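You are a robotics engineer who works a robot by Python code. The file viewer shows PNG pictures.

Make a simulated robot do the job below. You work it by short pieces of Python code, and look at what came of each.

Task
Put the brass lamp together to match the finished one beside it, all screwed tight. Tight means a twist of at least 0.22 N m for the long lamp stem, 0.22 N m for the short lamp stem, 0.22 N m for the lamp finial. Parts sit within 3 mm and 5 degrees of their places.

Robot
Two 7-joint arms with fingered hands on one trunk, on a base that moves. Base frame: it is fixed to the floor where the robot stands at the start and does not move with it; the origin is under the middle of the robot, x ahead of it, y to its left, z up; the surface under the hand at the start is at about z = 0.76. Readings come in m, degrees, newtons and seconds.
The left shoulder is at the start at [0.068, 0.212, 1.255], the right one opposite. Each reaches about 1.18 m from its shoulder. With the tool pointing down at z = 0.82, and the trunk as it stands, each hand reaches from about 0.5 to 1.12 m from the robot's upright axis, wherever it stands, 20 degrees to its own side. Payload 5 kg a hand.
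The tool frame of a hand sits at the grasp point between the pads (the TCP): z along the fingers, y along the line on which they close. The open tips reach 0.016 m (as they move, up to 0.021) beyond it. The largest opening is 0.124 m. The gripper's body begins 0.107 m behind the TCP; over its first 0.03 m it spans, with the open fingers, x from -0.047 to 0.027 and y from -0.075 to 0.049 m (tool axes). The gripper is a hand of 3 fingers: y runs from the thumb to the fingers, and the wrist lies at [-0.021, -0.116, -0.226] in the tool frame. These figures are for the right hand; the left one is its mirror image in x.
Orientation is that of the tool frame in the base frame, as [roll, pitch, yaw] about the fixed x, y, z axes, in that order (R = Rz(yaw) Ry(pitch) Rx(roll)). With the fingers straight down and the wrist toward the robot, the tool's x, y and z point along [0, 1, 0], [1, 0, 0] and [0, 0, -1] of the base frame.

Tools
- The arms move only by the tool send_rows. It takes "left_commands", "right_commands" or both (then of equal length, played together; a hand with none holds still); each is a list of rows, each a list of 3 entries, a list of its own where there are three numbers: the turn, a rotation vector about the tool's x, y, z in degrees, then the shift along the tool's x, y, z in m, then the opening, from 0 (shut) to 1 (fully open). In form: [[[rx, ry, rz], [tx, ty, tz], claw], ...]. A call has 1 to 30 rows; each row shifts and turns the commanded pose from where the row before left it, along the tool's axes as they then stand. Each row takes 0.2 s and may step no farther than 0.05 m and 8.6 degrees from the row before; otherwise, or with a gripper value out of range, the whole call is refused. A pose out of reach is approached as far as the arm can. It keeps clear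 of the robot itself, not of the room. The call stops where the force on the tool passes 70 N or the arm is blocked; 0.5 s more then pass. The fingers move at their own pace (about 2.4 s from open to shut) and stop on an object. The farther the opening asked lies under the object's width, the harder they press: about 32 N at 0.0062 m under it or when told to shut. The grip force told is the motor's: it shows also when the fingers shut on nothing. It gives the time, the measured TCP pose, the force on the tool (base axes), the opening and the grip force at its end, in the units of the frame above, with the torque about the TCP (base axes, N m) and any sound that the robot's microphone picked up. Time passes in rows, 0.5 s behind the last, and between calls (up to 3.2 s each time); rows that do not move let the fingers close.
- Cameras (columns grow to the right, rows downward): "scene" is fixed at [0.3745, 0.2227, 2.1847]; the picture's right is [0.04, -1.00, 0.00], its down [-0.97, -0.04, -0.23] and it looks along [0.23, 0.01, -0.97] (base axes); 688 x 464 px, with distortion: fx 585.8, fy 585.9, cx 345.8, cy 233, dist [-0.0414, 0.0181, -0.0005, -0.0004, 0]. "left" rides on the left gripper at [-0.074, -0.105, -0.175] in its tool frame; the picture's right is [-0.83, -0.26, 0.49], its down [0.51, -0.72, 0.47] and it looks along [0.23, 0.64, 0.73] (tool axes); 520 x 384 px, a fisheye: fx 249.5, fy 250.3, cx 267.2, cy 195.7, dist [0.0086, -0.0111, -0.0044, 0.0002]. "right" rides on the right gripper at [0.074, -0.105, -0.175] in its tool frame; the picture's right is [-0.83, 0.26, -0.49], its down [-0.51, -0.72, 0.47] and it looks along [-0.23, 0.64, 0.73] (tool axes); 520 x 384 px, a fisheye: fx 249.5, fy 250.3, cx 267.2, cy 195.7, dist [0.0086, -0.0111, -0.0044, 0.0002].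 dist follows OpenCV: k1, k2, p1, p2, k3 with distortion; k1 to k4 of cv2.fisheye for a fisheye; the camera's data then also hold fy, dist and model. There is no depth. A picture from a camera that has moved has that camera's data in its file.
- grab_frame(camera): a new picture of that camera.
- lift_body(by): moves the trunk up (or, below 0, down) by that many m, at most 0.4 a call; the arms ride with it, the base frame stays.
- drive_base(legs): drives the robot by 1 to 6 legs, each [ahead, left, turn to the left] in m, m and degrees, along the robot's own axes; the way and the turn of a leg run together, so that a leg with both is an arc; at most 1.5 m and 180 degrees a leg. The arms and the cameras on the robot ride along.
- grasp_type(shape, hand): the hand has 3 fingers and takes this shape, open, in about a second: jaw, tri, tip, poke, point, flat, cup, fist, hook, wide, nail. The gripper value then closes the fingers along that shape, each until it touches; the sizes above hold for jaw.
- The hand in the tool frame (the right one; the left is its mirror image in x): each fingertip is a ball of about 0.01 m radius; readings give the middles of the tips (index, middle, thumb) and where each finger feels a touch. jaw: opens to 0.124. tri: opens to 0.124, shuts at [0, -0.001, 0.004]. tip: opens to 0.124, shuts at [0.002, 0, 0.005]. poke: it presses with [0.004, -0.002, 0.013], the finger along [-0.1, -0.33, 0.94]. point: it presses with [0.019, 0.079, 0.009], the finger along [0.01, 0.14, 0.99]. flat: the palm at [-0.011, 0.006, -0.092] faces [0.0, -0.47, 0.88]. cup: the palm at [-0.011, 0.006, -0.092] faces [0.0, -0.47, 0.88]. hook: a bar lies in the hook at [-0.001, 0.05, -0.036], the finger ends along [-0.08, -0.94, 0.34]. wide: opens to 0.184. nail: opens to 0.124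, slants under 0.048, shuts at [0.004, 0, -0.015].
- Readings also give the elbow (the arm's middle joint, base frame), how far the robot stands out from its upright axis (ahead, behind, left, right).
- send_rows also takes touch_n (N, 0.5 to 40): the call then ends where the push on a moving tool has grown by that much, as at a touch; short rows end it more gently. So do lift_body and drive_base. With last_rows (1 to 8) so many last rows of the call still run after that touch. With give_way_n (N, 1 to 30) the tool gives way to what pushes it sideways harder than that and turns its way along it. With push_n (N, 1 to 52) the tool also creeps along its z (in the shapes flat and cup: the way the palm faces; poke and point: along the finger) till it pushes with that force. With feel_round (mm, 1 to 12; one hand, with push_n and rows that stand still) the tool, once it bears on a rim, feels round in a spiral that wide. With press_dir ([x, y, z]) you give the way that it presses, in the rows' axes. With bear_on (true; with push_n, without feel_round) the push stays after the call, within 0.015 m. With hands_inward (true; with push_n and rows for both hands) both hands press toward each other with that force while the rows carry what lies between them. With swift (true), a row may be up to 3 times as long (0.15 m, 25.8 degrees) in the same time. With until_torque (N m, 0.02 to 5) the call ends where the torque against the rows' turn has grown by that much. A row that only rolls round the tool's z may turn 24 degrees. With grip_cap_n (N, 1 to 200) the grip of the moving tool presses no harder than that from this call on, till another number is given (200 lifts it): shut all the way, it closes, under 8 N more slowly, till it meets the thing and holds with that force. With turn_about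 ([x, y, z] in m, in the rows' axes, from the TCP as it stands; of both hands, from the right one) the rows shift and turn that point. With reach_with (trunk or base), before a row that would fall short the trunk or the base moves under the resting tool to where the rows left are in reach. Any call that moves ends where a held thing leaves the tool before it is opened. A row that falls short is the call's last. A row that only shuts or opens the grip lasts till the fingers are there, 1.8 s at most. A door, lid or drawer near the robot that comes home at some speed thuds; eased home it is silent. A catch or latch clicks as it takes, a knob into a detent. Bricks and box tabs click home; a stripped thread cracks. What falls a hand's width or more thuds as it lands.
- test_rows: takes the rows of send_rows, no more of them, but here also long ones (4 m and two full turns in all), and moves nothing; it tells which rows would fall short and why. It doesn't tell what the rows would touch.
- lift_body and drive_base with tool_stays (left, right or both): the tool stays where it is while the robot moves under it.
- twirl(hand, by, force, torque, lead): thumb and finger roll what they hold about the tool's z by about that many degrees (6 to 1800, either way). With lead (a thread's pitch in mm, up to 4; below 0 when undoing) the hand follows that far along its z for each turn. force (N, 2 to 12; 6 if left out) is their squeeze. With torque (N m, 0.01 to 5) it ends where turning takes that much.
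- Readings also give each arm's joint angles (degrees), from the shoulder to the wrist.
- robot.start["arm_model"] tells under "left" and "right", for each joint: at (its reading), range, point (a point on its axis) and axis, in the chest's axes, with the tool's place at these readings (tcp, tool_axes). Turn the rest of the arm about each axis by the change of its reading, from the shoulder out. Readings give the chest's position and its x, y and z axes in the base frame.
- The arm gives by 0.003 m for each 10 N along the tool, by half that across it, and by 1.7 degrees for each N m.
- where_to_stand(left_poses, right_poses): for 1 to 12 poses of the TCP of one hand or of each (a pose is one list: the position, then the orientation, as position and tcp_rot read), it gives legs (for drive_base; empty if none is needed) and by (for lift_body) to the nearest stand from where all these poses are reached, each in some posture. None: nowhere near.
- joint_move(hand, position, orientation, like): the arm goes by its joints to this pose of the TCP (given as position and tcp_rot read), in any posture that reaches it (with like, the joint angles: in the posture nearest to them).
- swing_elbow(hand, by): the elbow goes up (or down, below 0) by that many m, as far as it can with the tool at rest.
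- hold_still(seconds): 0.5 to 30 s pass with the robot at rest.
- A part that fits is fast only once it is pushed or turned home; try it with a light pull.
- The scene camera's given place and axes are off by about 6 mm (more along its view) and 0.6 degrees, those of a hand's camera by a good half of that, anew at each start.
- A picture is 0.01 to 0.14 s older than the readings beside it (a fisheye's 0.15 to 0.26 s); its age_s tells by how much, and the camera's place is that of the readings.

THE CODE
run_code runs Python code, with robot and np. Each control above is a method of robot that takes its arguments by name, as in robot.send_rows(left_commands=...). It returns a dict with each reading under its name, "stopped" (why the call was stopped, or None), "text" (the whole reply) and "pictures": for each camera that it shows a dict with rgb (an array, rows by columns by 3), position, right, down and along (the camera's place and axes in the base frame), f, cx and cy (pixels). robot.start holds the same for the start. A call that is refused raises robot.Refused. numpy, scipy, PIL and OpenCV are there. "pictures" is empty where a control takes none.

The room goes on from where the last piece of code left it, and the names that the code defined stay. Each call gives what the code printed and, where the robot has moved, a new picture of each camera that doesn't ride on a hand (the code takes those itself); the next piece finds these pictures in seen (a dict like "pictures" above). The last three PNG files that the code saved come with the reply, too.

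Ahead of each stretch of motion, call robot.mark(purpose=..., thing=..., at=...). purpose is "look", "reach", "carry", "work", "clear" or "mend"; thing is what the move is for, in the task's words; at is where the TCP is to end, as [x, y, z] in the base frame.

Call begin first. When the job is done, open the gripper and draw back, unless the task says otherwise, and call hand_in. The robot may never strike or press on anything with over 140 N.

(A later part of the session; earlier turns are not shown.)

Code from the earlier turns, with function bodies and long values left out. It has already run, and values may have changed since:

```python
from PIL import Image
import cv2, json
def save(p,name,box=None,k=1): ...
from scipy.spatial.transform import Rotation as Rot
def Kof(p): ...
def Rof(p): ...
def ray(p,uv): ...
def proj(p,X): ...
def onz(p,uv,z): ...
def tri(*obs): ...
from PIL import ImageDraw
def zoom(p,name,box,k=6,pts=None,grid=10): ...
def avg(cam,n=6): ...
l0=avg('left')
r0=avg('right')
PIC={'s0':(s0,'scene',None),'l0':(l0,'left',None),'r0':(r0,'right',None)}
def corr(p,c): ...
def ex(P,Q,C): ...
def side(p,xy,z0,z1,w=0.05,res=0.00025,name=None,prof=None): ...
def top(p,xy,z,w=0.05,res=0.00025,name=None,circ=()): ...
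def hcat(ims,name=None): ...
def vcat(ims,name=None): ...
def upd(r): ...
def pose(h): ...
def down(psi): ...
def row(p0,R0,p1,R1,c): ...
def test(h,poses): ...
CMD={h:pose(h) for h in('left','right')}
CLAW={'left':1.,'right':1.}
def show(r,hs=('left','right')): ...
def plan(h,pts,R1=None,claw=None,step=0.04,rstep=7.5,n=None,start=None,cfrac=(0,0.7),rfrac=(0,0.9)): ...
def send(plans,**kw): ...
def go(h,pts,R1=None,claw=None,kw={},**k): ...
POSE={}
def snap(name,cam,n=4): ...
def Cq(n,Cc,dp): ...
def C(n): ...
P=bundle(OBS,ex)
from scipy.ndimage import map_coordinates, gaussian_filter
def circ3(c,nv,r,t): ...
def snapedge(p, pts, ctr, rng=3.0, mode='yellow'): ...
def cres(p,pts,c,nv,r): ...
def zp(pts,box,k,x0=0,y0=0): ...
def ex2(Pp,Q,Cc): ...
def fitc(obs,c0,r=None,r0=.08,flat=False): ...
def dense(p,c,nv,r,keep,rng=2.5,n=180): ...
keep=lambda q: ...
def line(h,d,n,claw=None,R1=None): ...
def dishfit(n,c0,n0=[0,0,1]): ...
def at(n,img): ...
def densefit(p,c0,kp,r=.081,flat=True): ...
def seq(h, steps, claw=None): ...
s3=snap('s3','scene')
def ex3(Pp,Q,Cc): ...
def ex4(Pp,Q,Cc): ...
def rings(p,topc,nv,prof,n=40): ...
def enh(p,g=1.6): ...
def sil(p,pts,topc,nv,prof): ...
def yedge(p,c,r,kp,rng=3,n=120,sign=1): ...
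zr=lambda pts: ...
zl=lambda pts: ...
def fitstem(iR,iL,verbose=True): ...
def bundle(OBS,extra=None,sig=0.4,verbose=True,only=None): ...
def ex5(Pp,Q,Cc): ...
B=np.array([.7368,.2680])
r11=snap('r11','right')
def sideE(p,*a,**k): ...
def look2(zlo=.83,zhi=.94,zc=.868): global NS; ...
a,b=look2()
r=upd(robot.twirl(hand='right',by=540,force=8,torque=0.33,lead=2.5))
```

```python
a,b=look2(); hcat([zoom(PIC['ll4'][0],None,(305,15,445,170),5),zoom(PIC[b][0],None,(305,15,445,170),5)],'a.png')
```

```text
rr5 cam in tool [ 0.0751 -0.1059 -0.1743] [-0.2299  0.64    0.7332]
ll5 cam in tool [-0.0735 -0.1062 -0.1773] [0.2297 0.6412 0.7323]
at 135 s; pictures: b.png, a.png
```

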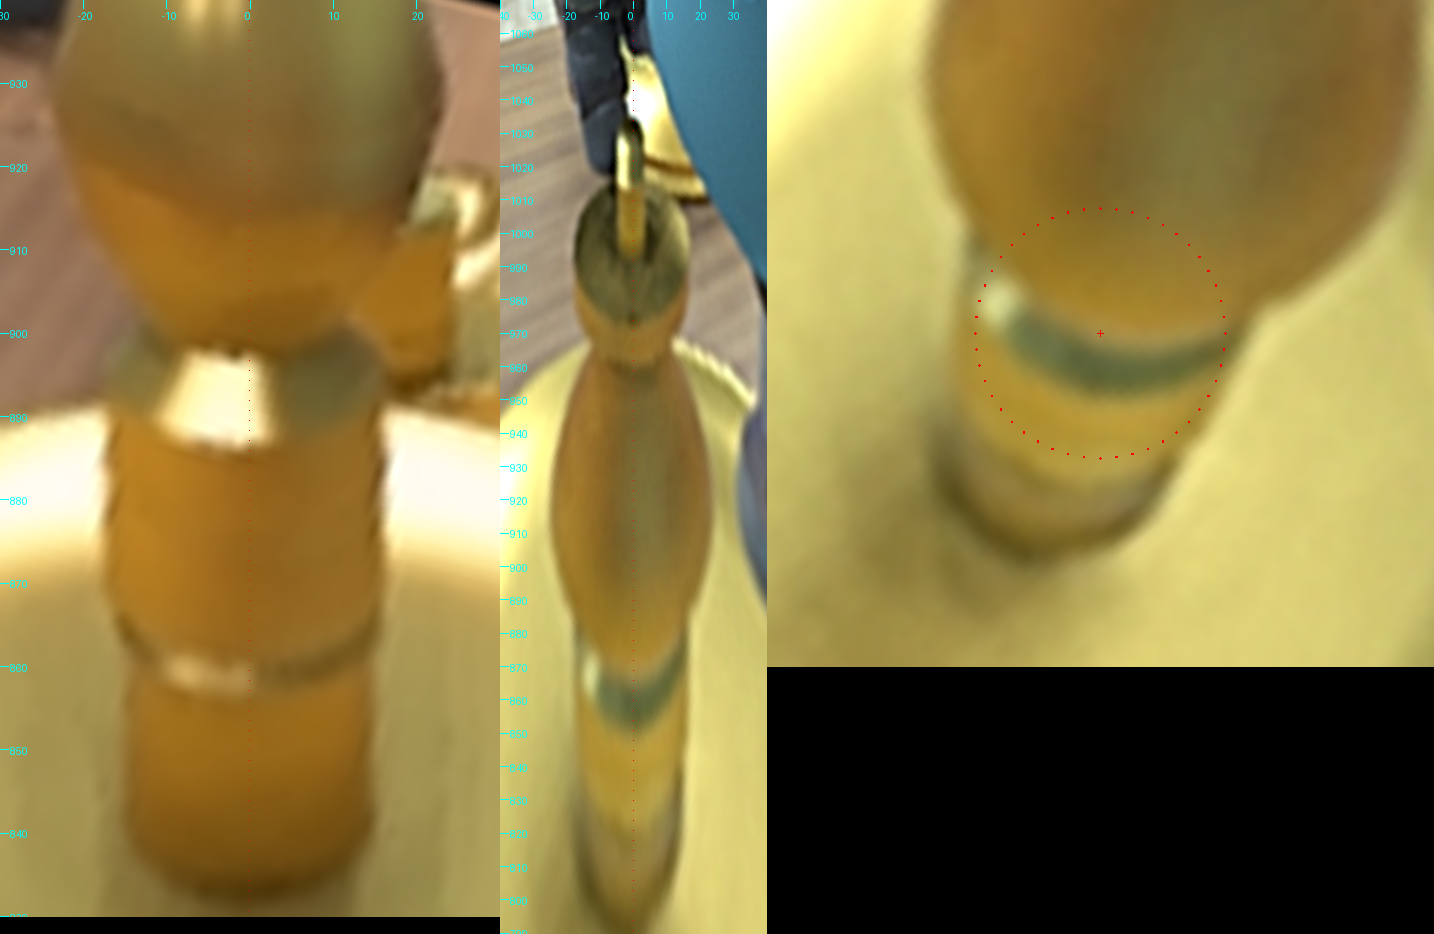

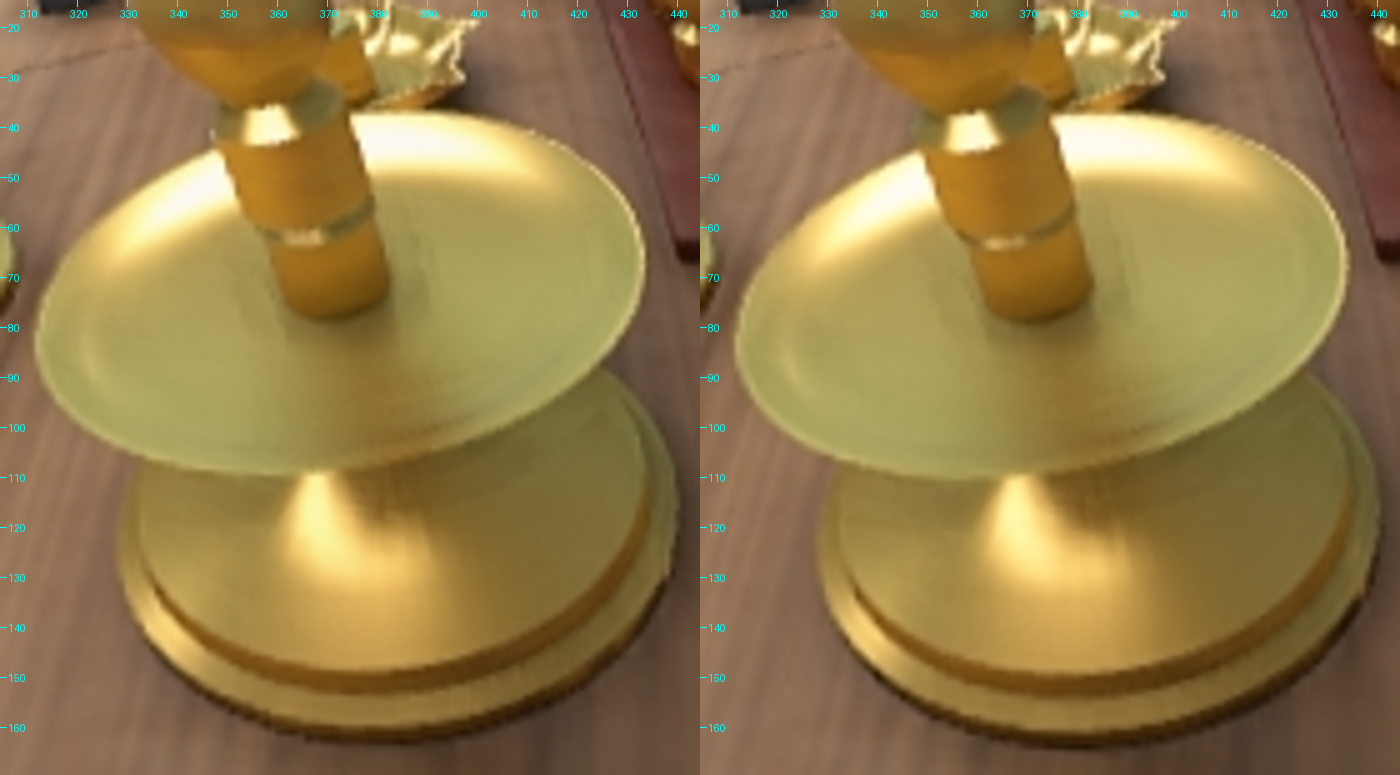

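```python
def toolcam(h):
    sgn=1 if h=='right' else -1
    ns=[n for n in POSE if PIC[n][1]==h]
    pos=np.mean([POSE[n][1].inv().apply(PIC[n][0]['position']-POSE[n][0]) for n in ns],0)
    Rm=np.mean([POSE[n][1].inv().as_matrix()@Rof(PIC[n][0]) for n in ns],0)
    q=dict(PIC[ns[0]][0]); q['position']=pos; q['right'],q['down'],q['along']=Rm.T; return corr(q,h)
TR=toolcam('right'); TL=toolcam('left'); print(TR['position'],TL['position'])
def intool(cam,img): q=dict(cam); q['rgb']=img['rgb']; return q
print('held flange',onz(TR,(273.9,248.6),-.002))
zoom(enh(PIC['rr5'][0],1.3),'a.png',(215,190,315,290),8)
```

```text
[ 0.0741 -0.1074 -0.1755] [-0.0729 -0.1059 -0.1769]
held flange [-0.0024 -0.0035 -0.002 ]
at 135 s; pictures: a.png
```

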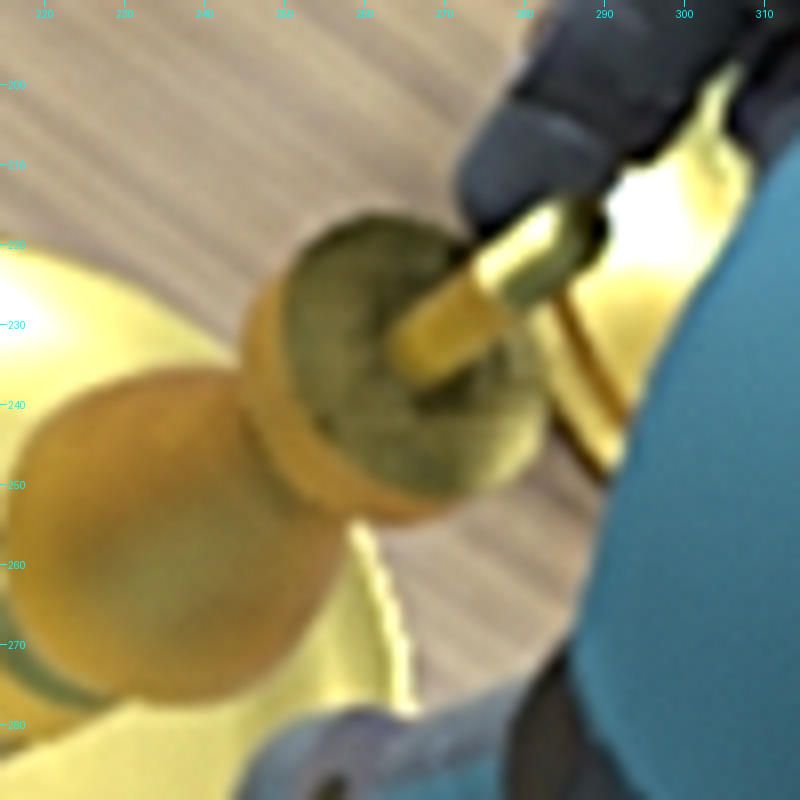

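```python
def ball(p,c,r=.009):
    d=np.array(c)-p['position']; d/=np.linalg.norm(d); return np.r_[proj(p,circ3(c,d,r,np.linspace(0,6.28,30))),[proj(p,c)]]
F={'r5':[[0.0001,0.0391,0.0051],[-0.0001,-0.0415,0.0039]],'r0':[[0.0094,0.0707,0.0044],[-0.0003,-0.0724,0.0021]],'rr5':[[-0.0003,0.0397,0.0052],[-0.0002,-0.0408,0.0035]]}
hcat([zoom(enh(PIC[n][0],1.5),None,(225,160,315,350),5,pts=np.concatenate([ball(TR,c) for c in F[n]])) for n in F],'a.png')
FL={'l1':[[-0.0077,0.0387,0.0052],[0.0157,0.0391,0.0047],[0.0004,-0.041,0.0039]],'l0':[[-0.0084,0.0705,0.0042],[0.0156,0.0712,0.0044],[0.0003,-0.0719,0.0019]],'l14':[[-0.008,0.05,0.0052],[0.0155,0.0501,0.0059],[0.0003,-0.0512,0.0033]]}
hcat([zoom(enh(PIC[n][0],1.2),None,(225,160,315,350),5,pts=np.concatenate([ball(TL,c) for c in FL[n]])) for n in FL],'b.png')
```

```text
at 135 s; pictures: a.png, b.png
```

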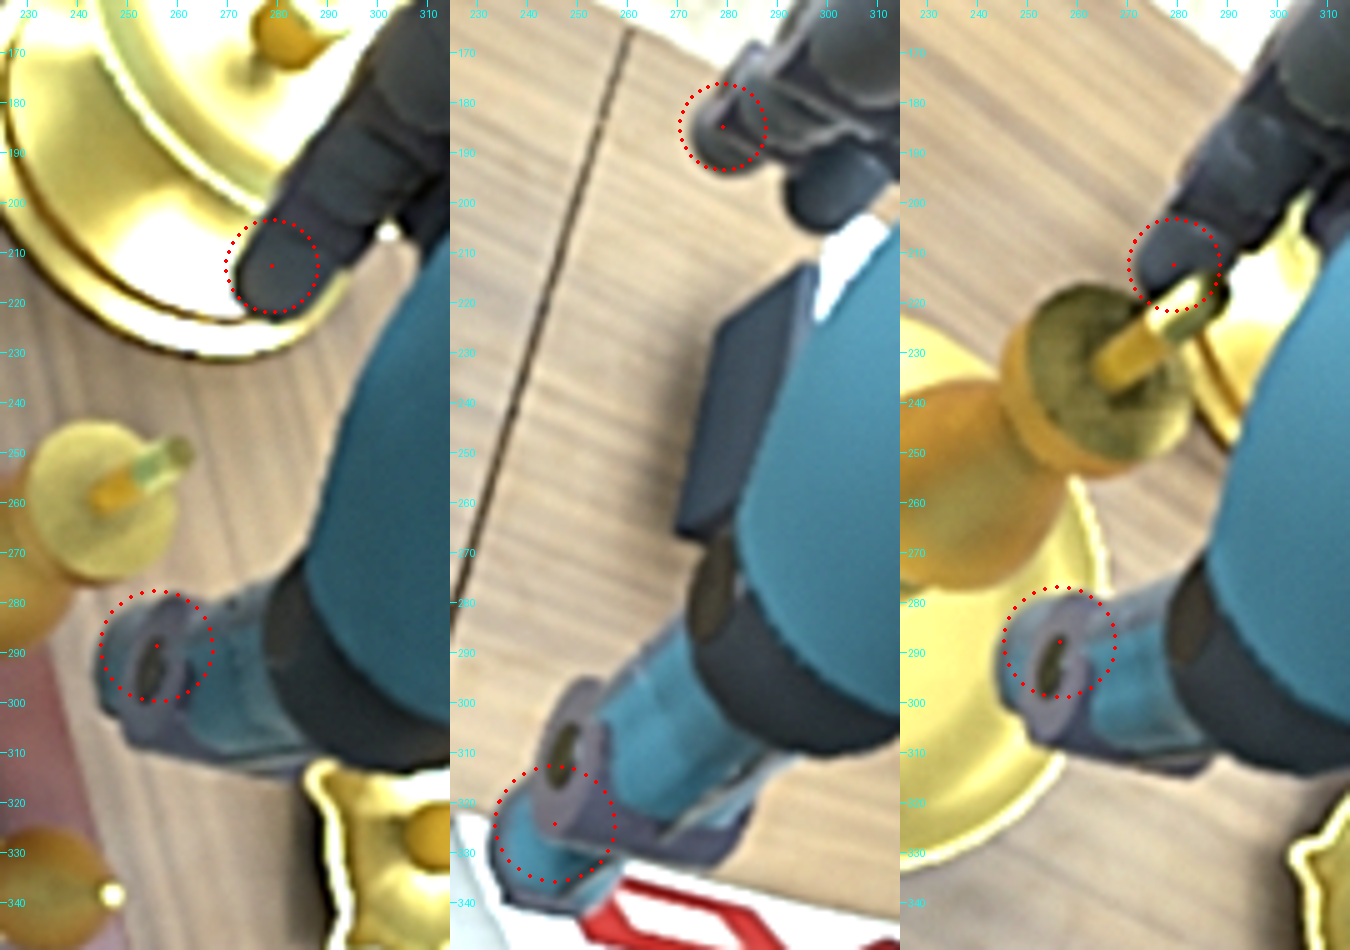

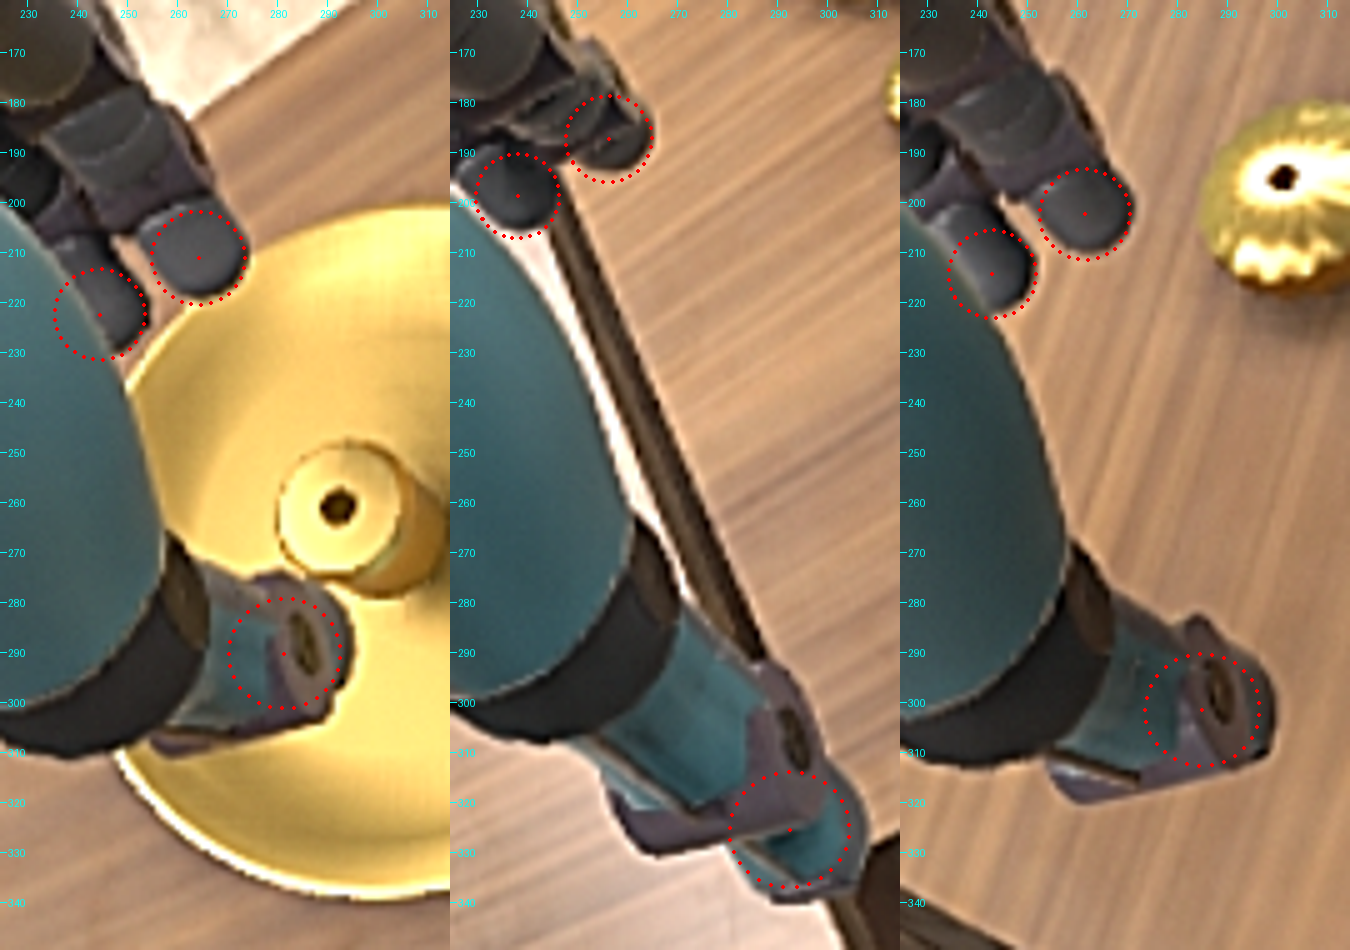

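```python
def aim(cam,uv,X):
    o,d=ray(cam,uv); w=np.array(X)-o; w/=np.linalg.norm(w); ax=np.cross(d,w); Q=Rot.from_rotvec(ax/np.linalg.norm(ax)*np.arcsin(np.linalg.norm(ax)))
    q=dict(cam); q['right'],q['down'],q['along']=Q.apply(Rof(cam).T); return q
TR2=aim(TR,(273.9,248.3),[.001,-.0008,-.002])
ft=onz(TR2,(266.5,234.0),.0018); q,Q=pose('right'); ax_=q+Q.apply(ft); print(ft,ax_)
ft4=onz(TR2,(270.6,246.6),-.0002); print(ft4,POSE['rr4'][0]+POSE['rr4'][1].apply(ft4))
```

```text
[0.0102 0.0109 0.0018] [0.7385 0.2715 0.9997]
[ 0.0037  0.0002 -0.0002] [0.736  0.2688 1.0011]
at 135 s; pictures: none, as the robot has not moved
```

```python
robot.mark(purpose='mend',thing='long lamp stem',at=[.7385,.269,.9995])
CMD['right']=pose('right'); CLAW['right']=0.5
rows,e,c=plan('right',[[.7365,.2685,1.0008],[.7385,.2692,.9995]],down(60),0.40,n=9,rfrac=(0.1,1),cfrac=(.8,1))
rows2=[];p,Rr=CMD['right']; R0_=Rr; rv=(R0_.inv()*down(60)).as_rotvec()
for i,(fp,fr,cl_) in enumerate([(.5,0.02,.5),(.9,.12,.5),(1,.28,.5),(1,.45,.5),(1,.62,.48),(1,.78,.45),(1,.92,.42),(1,1,.40)]):
    q=CMD['right'][0]+fp*(np.array([.7385,.2695,.9995])-CMD['right'][0]); Q=R0_*Rot.from_rotvec(rv*fr); rows2.append(row(p,Rr,q,Q,cl_)); p,Rr=q,Q
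r=send({'right':(rows2,(p,Rr),.40)})
```

```text
t 137.3 stopped: None
  right {'position': [0.7385, 0.2685, 0.9995], 'tcp_rot': [179.8, 0.1, 149.7], 'contact_force': [0.0, -0.5, 0.1], 'wrist_torque': [0.01, 0.01, 0.03], 'finger_gap': 0.0473, 'gripper_force': 0.1, 'shape': 'tip', 'fingertips': [[0.0014, 0.0346, 0.006], [-0.0126, -0.0049, -0.0572], [0.0, -0.0364, 0.0029]], 'joint angles': [89.3, 2.9, -57.7, 84.3, 53.2, -77.3, 6.3], 'elbow': [0.5028, -0.2087, 1.0567]}
  + right joints allow a turn about the tool's z of : [150.0, -100.0]
  err mm right [ 0. -1.  0.] [ 0.1227 -0.1869 -0.2998]
at 137 s; pictures: scene
```

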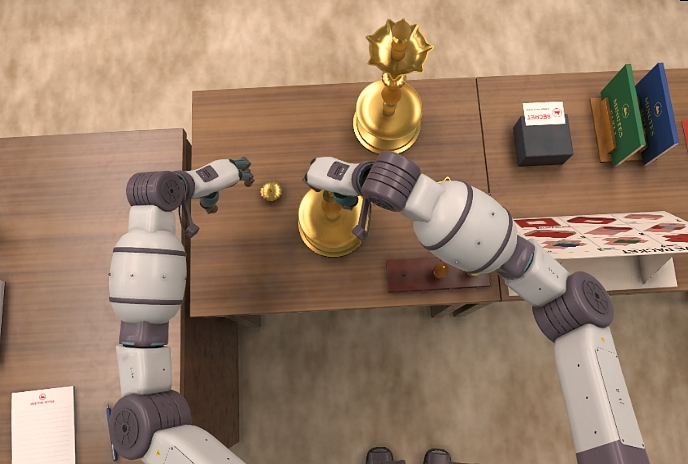

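```python
def handview(cam,p,z,c=(0,0),w=.03,circ=(),name=None,g=1.3):
    # top view in the tool frame: tool y up, tool x to the left (as seen from above)
    a=np.arange(-w,w,.0001); A,Bq=np.meshgrid(a,a); X=np.stack([c[0]-A,c[1]-Bq,np.full_like(A,z)],-1)
    uv=proj(cam,X.reshape(-1,3)).reshape(*A.shape,2).astype(np.float32)
    im=Image.fromarray(cv2.remap(enh(p,g)['rgb'],uv[...,0],uv[...,1],cv2.INTER_CUBIC)); dr=ImageDraw.Draw(im); k=w/.0001
    dr.line([(k-4,k),(k+4,k)],fill=(255,0,0)); dr.line([(k,k-4),(k,k+4)],fill=(255,0,0))
    for r_ in circ:
        for t in np.linspace(0,2*np.pi,48,endpoint=False):
            x,y=k+r_/.0001*np.cos(t),k+r_/.0001*np.sin(t); dr.ellipse([x-1,y-1,x+1,y+1],fill=(255,0,0))
    if name: im.save(name)
    return im
r12=snap('r12','right'); hcat([handview(TR2,r12,0.0,circ=(.004,.017)),handview(TR2,r11,-.002,circ=(.004,.017))],'a.png')
```

```text
r12 cam in tool [ 0.0751 -0.104  -0.1737] [-0.2333  0.6411  0.7312]
at 137 s; pictures: a.png
```

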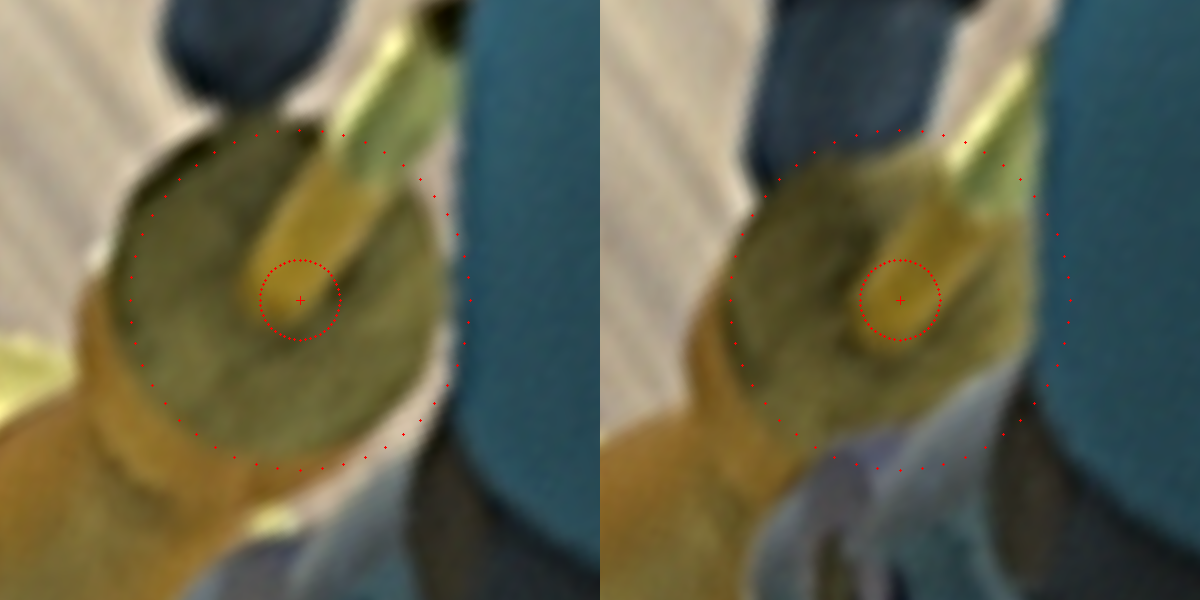

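```python
def raw(h,rows,**kw):
    p,Rr=CMD[h]; ta=np.array(kw.get('turn_about',[0,0,0]),float)
    for a,t,c in rows:
        pt=p+Rr.apply(ta)+Rr.apply(t); Rr=Rr*Rot.from_rotvec(np.radians(a)); p=pt-Rr.apply(ta)
    return send({h:(rows,(p,Rr),rows[-1][2])},**kw)
Z=[0,0,0]
robot.mark(purpose='work',thing='long lamp stem',at=[.7385,.272,.9995])
r=raw('right',[[Z,[.0007,.0011,0],.36],[Z,[.0007,.0011,0],.3],[Z,Z,0.0],[Z,Z,0.0],[Z,Z,0.0]])
l16=snap('l16','left'); s5=snap('s5','scene')
r=raw('right',[[[0,0,2.0],Z,0.0]]*20,until_torque=0.33,turn_about=[.001,-.0008,0])
```

```text
t 139.2 stopped: None
  right {'position': [0.7392, 0.2717, 0.9984], 'tcp_rot': [-179.9, 0.3, 149.6], 'contact_force': [-1.9, -1.7, 0.0], 'wrist_torque': [0.01, -0.01, 0.04], 'finger_gap': 0.0298, 'gripper_force': 32.1, 'shape': 'tip', 'fingertips': [[0.0019, 0.0207, 0.004], [-0.0138, -0.0045, -0.0675], [-0.0001, -0.026, 0.0032]], 'joint angles': [89.6, 2.6, -57.9, 83.9, 53.2, -77.7, 6.3], 'elbow': [0.5046, -0.204, 1.0607]}
  + left_mean force : [-0.01, 0.07, -0.22]
  + right_mean force : [-0.79, -1.85, -0.02]
  + right_touch : [[0.001, 0.0154, 0.0035], None, [0.0014, -0.0183, 0.0032]]
  + right joints allow a turn about the tool's z of : [150.0, -100.0]
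  err mm right [ 0.8124 -0.4053 -1.1   ] [-0.2373 -0.209  -0.4003]
l16 cam in tool [-0.0735 -0.1062 -0.1773] [0.2297 0.6412 0.7323]
t 143.9 stopped: stopped in row 12 (right hand): the torque grew by the amount asked; the commanded pose is now the measured one
  right {'position': [0.737, 0.2724, 0.9998], 'tcp_rot': [179.9, -0.1, 128.2], 'contact_force': [-1.1, 0.4, 0.0], 'wrist_torque': [0.0, -0.03, 0.29], 'finger_gap': 0.0277, 'gripper_force': 32.4, 'shape': 'tip', 'fingertips': [[0.0019, 0.0207, 0.004], [-0.0137, -0.0031, -0.0714], [0.0009, -0.0249, 0.0026]], 'joint angles': [88.5, 1.5, -59.4, 87.9, 39.0, -83.3, 30.2], 'elbow': [0.5047, -0.1935, 1.0571]}
  + right_touch : [[0.0001, 0.015, 0.0033], None, [-0.0005, -0.018, 0.0029]]
  + right joints allow a turn about the tool's z of : [130.0, -120.0]
  + stopped in row 12 (right hand) : the torque grew by the amount asked; the commanded pose is now the measured one
  err mm right [-1.2153  1.1536  0.3   ] [ 0.1366 -0.0389 18.1999]
at 144 s; pictures: scene
```

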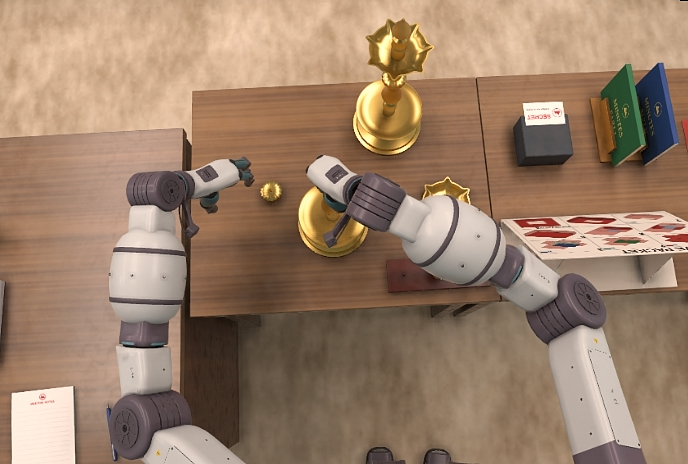

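```python
l17=snap('l17','left',8); s6=snap('s6','scene')
def hp(p,k=4):
    a=p['rgb'].astype(float).mean(2); return np.clip(128+k*(a-gaussian_filter(a,2.5)),0,255).astype(np.uint8)
def polar(p,c,z0,z1,r0,r1,n=720):
    t=np.radians(np.linspace(0,360,n,endpoint=False)); f=np.linspace(0,1,60); rr_=r0+(r1-r0)*f; zz=z0+(z1-z0)*f
    X=np.stack([c[0]+rr_[:,None]*np.cos(t),c[1]+rr_[:,None]*np.sin(t),zz[:,None]+0*t],-1); uv=proj(p,X.reshape(-1,3)).reshape(60,n,2).astype(np.float32)
    return cv2.remap(p['rgb'],uv[...,0],uv[...,1],cv2.INTER_CUBIC)
ims=[]
for n in('l10','ll3','ll4','ll5','l16','l17'):
    ims.append(zoom(np.repeat(hp(PIC[n][0],8)[...,None],3,2),None,(305,30,445,170),3,grid=0))
vcat([hcat(ims[:3]),hcat(ims[3:])],'a.png')
refxy=np.array([1.0081,.1396])
hcat([side(C('l17'),B,.83,.94,.03,.00015),side(C('l17'),refxy,.83,.94,.03,.00015),side(C('l1'),refxy,.83,.94,.03,.00015)],'b.png')
```

```text
l17 cam in tool [-0.0735 -0.1063 -0.1772] [0.2297 0.6412 0.7323]
at 144 s; pictures: a.png, b.png
```

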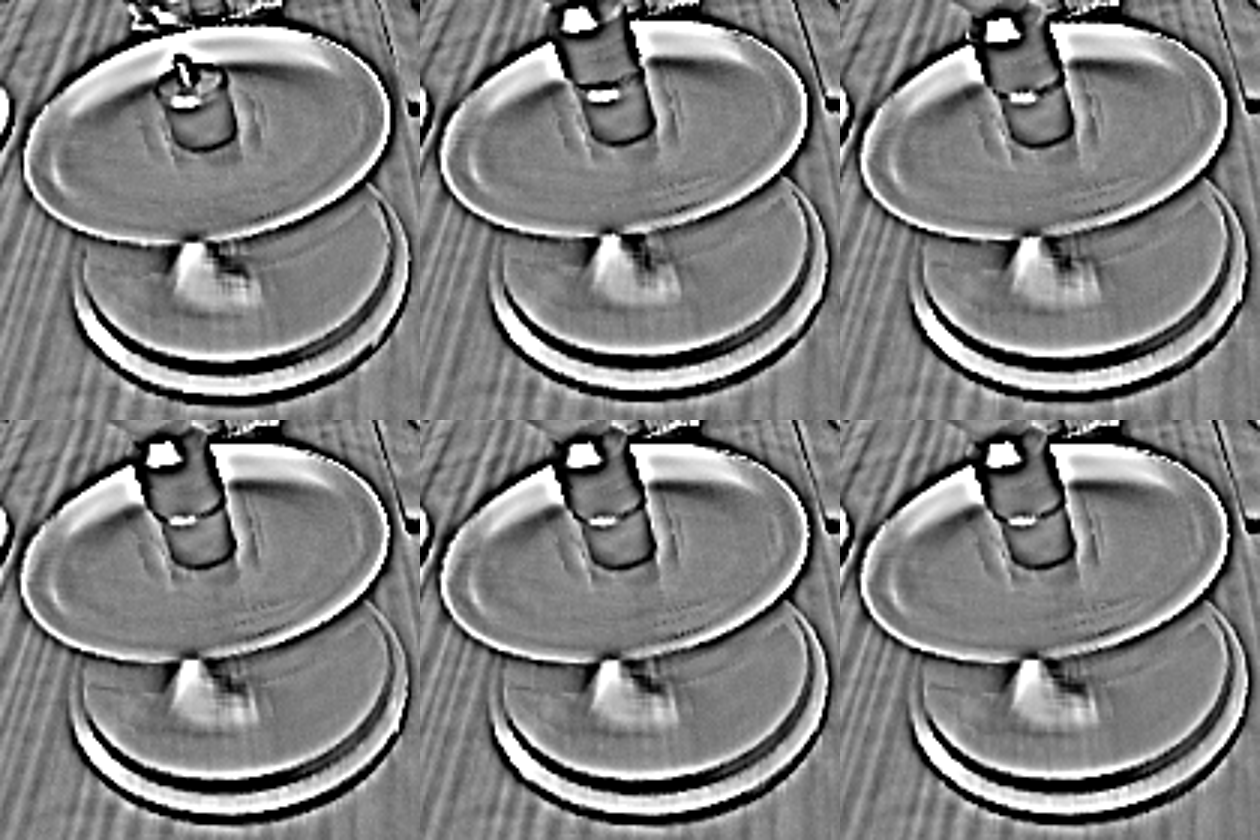

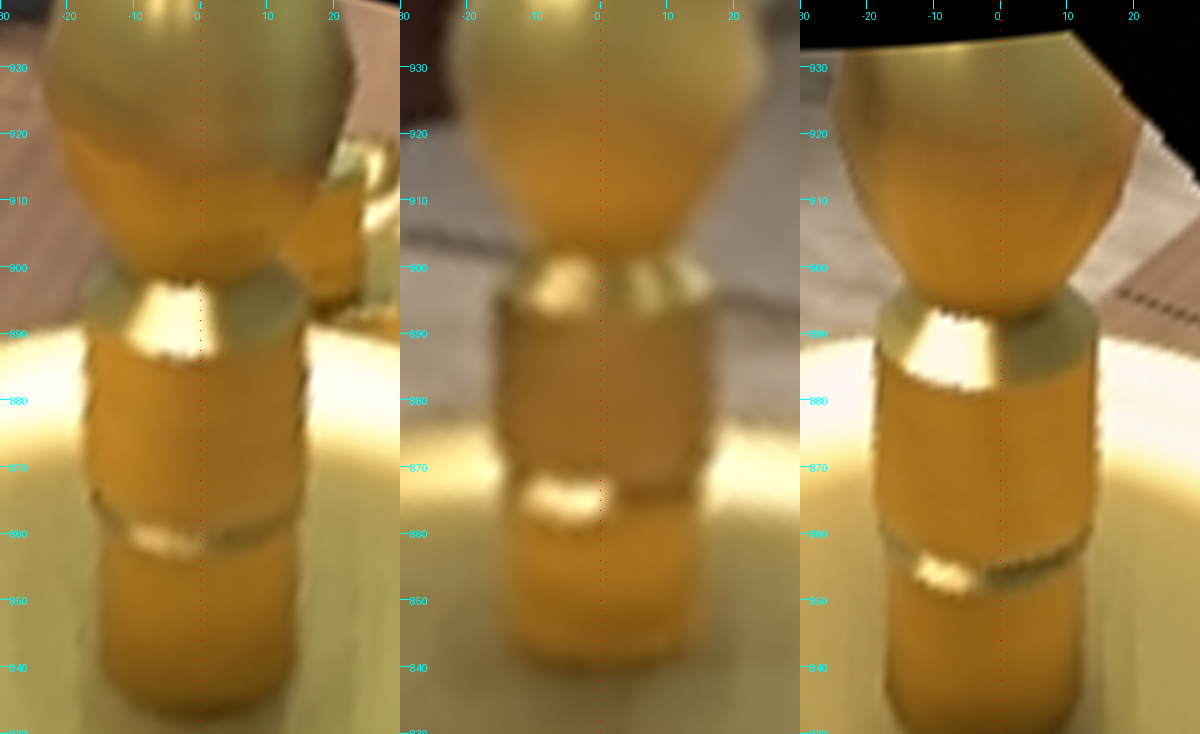

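```python
s4_=PIC['s4'][0]; 
hcat([zoom(s3,None,(470,200,560,310),6),zoom(r0,None,(195,305,290,384),6),zoom(l0,None,(470,55,520,125),6)],'a.png')
print(tri((C('s0'),(502,219.5)),(C('r0'),(227.5,323))))
print(onz(C('s0'),(508.5,296),.757),onz(C('l0'),(490,89),.757),onz(C('s0'),(502,219.5),.757))
zoom(PIC['rr5'][0],'b.png',(0,0,520,384),2,grid=20)
```

```text
(array([ 0.7558, -0.1552,  0.7651]), [0.0008, 0.0008])
[ 0.564  -0.1664  0.757 ] [ 0.7592 -0.1618  0.757 ] [ 0.7573 -0.1566  0.757 ]
at 144 s; pictures: a.png, b.png
```

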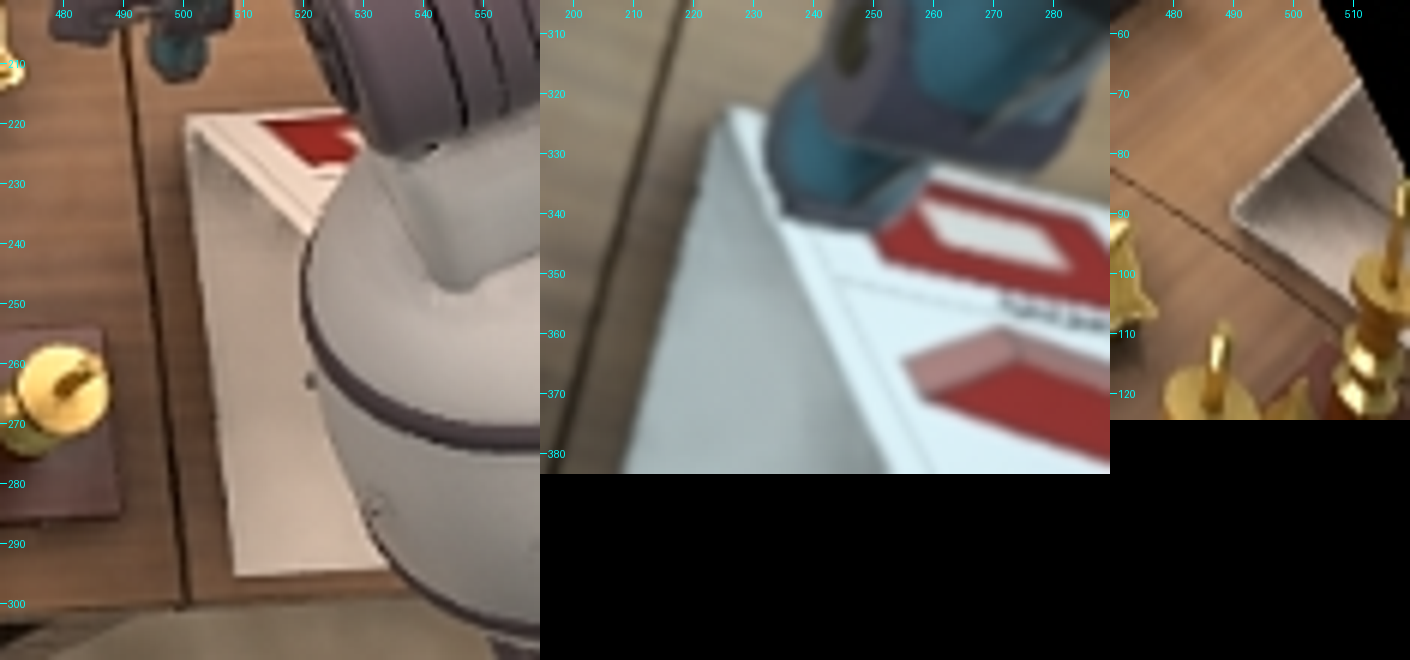

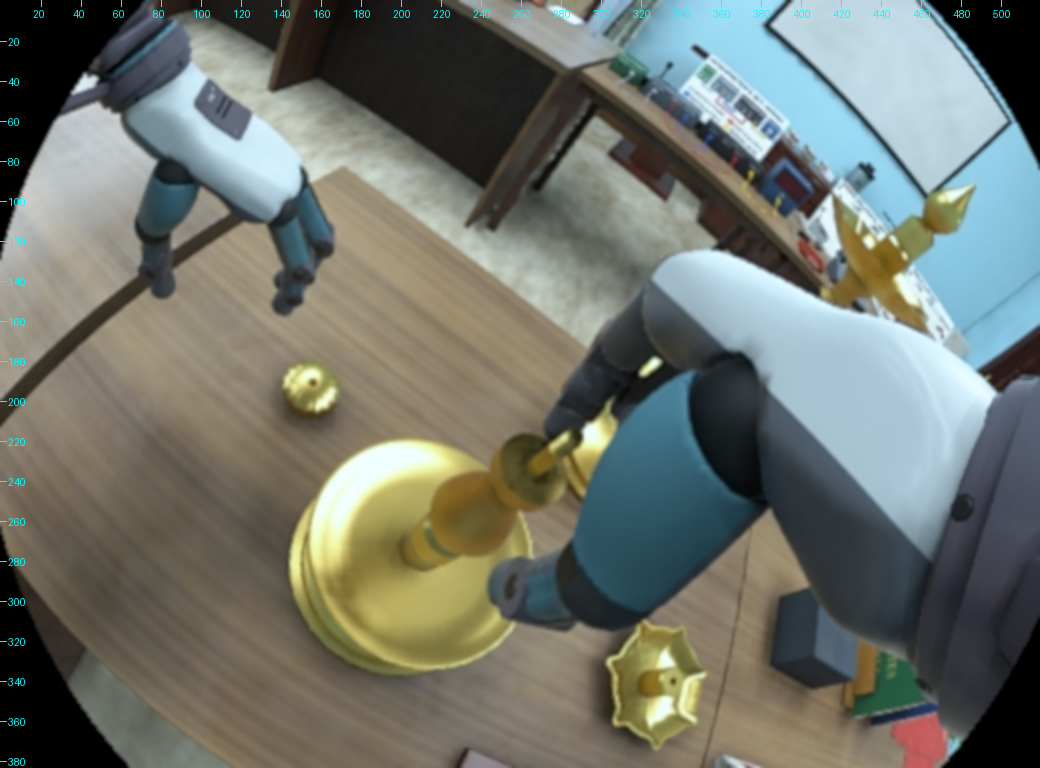

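```python
s7=PIC['s4'][0]
zoom(PIC['s5'][0],'a.png',(490,205,620,305),7)
rr5s=seen['scene']
for uv in [(532,257),(533,259),(530,255)]:
    o,d=ray(C('s0'),uv); n=np.array([-.009,.192,0]); n/=np.linalg.norm(n); tt=(np.array([.756,-.157,0])-o)@n/(d@n); print(uv,o+tt*d)
# left edge seen in r0
o,d=ray(C('r0'),(253,383)); tt=(np.array([.756,-.157,0])-o)@n/(d@n); print(o+tt*d)
print(test('right',[([.737,.27,1.07],down(38)),([.622,-.075,.96],down(0)),([.622,-.075,.857],down(0)),([.622,-.075,.95],down(0)),([.737,.268,1.15],down(60)),([.737,.268,1.11],down(60)),([.737,.268,1.11],down(0))])['text'])
```

```text
(532, 257) [ 0.6211 -0.1633  0.9641]
(533, 259) [ 0.6157 -0.1636  0.9695]
(530, 255) [ 0.6278 -0.163   0.952 ]
[ 0.6677 -0.1611  0.9132]
every row is in reach
right fingertips at the last pose, as now bent (base frame): [[0.759, 0.27, 1.105], [0.735, 0.255, 1.18], [0.713, 0.269, 1.106]]
at 144 s; pictures: scene, a.png
```

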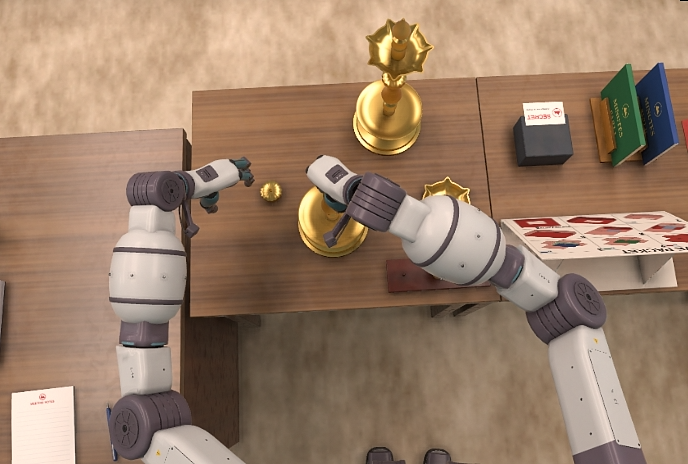

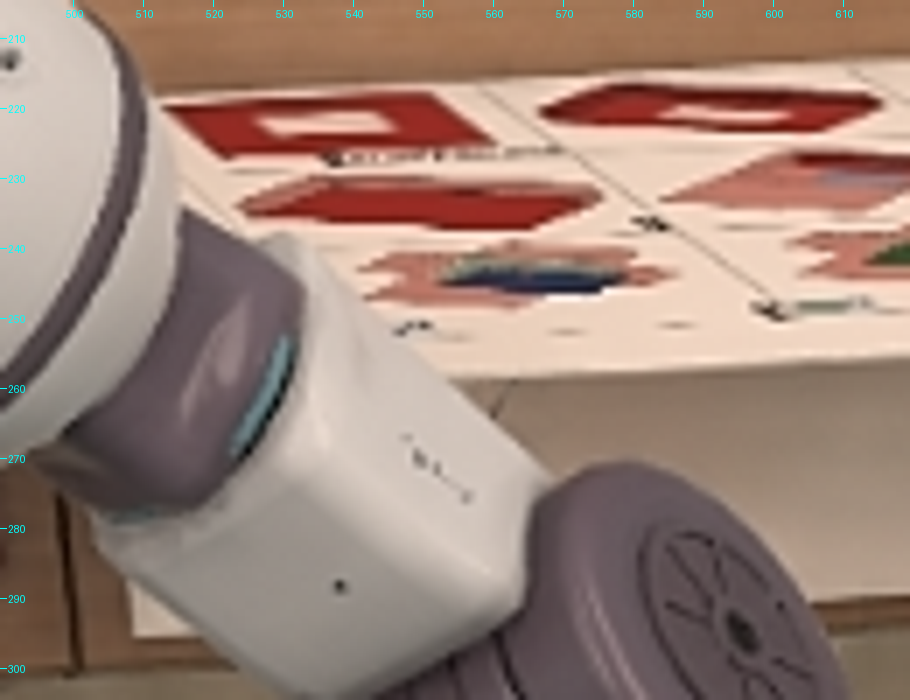

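```python
robot.mark(purpose='clear',thing='long lamp stem',at=[.66,.05,1.05])
r=raw('right',[[Z,Z,0.38]])
p0=CMD['right'][0]
r=go('right',[p0+[0,0,.055],[.71,.19,1.07],[.66,.05,1.05]],down(35),0.38,step=0.04,rfrac=(.3,1))
robot.mark(purpose='reach',thing='lamp ring',at=[.812,.429,.775])
r=upd(robot.grasp_type(shape='tip',hand='left')); show(r,['left']); CLAW['left']=1.0
Rr_=down(-45); g=np.r_[P['ring'][:2],.7745]+Rr_.apply([0,.001,0])
CMD['left']=(np.array([.7775,.5157,.8584]),Rot.from_euler('xyz',[179.6,0,44.8],degrees=True))
r=go('left',[np.r_[g[:2],.815]+[-.008,.02,.02],np.r_[g[:2],.812]],Rr_,0.64,step=0.025,cfrac=(0,.9))
```

```text
t 145.7 stopped: None
  right {'position': [0.7372, 0.2724, 1.0003], 'tcp_rot': [179.9, -0.1, 127.6], 'contact_force': [0.3, 0.8, -0.3], 'wrist_torque': [0.01, 0.02, -0.02], 'finger_gap': 0.0489, 'gripper_force': 0.0, 'shape': 'tip', 'fingertips': [[-0.0005, 0.0331, 0.0055], [-0.0138, -0.0046, -0.0572], [0.0, -0.0346, 0.0033]], 'joint angles': [88.5, 1.4, -59.4, 87.9, 38.7, -83.5, 30.7], 'elbow': [0.5028, -0.192, 1.0557]}
  + left_mean force : [-0.08, -0.18, -0.06]
  + right_mean force : [-0.32, -0.06, 0.21]
  + right_touch : [None, [-0.0049, -0.0014, -0.033], None]
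  + right joints allow a turn about the tool's z of : [130.0, -120.0]
  err mm right [0.2 0.  0.5] [ 0.   0.  -0.6]
t 147.8 stopped: None
  right {'position': [0.6604, 0.0515, 1.0493], 'tcp_rot': [179.7, -0.1, 124.6], 'contact_force': [1.1, -0.7, 0.2], 'wrist_torque': [-0.01, 0.03, 0.01], 'finger_gap': 0.0488, 'gripper_force': 0.1, 'shape': 'tip', 'fingertips': [[0.0014, 0.0331, 0.0048], [-0.0138, -0.0046, -0.0572], [0.0, -0.0346, 0.0033]], 'joint angles': [82.3, 24.3, -48.5, 117.8, 47.5, -94.8, 33.3], 'elbow': [0.4558, -0.3835, 1.0322]}
  + right joints allow a turn about the tool's z of : [150.0, -210.0]
  err mm right [ 0.4  1.5 -0.7] [ 0.2533 -0.1893 -0.4003]
t 148.7 stopped: None
  left {'position': [0.778, 0.5155, 0.8592], 'tcp_rot': [179.6, -0.1, 44.8], 'contact_force': [-0.8, 0.5, 0.3], 'wrist_torque': [0.01, 0.02, 0.04], 'finger_gap': 0.1109, 'gripper_force': 0.0, 'shape': 'tip', 'fingertips': [[0.0001, 0.0697, 0.0033], [0.0129, -0.0041, -0.0508], [-0.0005, -0.0722, 0.0022]], 'joint angles': [62.5, 54.2, -24.7, 74.3, 84.6, -71.2, -46.9], 'elbow': [0.2701, 0.5944, 1.0421]}
t 150.6 stopped: None
  left {'position': [0.8124, 0.4285, 0.8131], 'tcp_rot': [-179.8, -0.1, 44.9], 'contact_force': [0.5, -0.8, -0.5], 'wrist_torque': [0.02, 0.0, 0.0], 'finger_gap': 0.0721, 'gripper_force': 0.1, 'shape': 'tip', 'fingertips': [[-0.0008, 0.0443, 0.005], [0.014, -0.0036, -0.0573], [-0.0013, -0.0465, 0.0035]], 'joint angles': [64.2, 46.8, -28.8, 74.2, 77.3, -67.7, -41.8], 'elbow': [0.3031, 0.549, 1.0094]}
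  + left joints allow a turn about the tool's z of : [120.0, -140.0]
  err mm left [-0.6298 -0.0536  1.1   ] [ 0.2122  0.0705 -0.0998]
at 151 s; pictures: scene
```

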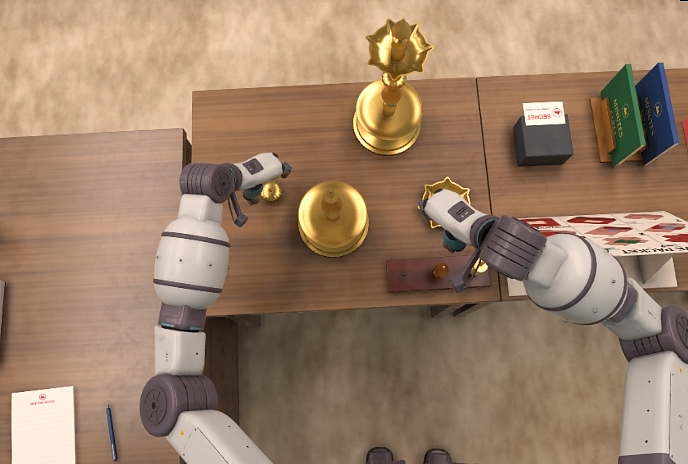

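```python
l18=snap('l18','left'); r13=snap('r13','right'); s8=snap('s8','scene')
zt=pose('left')[0][2]-.782
hcat([handview(TL,l18,zt,w=.04,circ=(.004,.027),g=1),zoom(l18,None,(235,190,325,310),6)],'a.png')
save(r13,'b.png',k=2)
hcat([side(C('r13'),B,.96,1.05,.03,.00012),zoom(s8,None,(305,175,360,230),12,pts=proj(C('s0'),[np.r_[B,1.0],np.r_[B,1.033]]))],'c.png')
```

```text
l18 cam in tool [-0.0729 -0.1066 -0.176 ] [0.2298 0.6432 0.7305]
r13 cam in tool [ 0.0756 -0.1073 -0.1761] [-0.2335  0.6405  0.7316]
at 151 s; pictures: a.png, b.png, c.png
```

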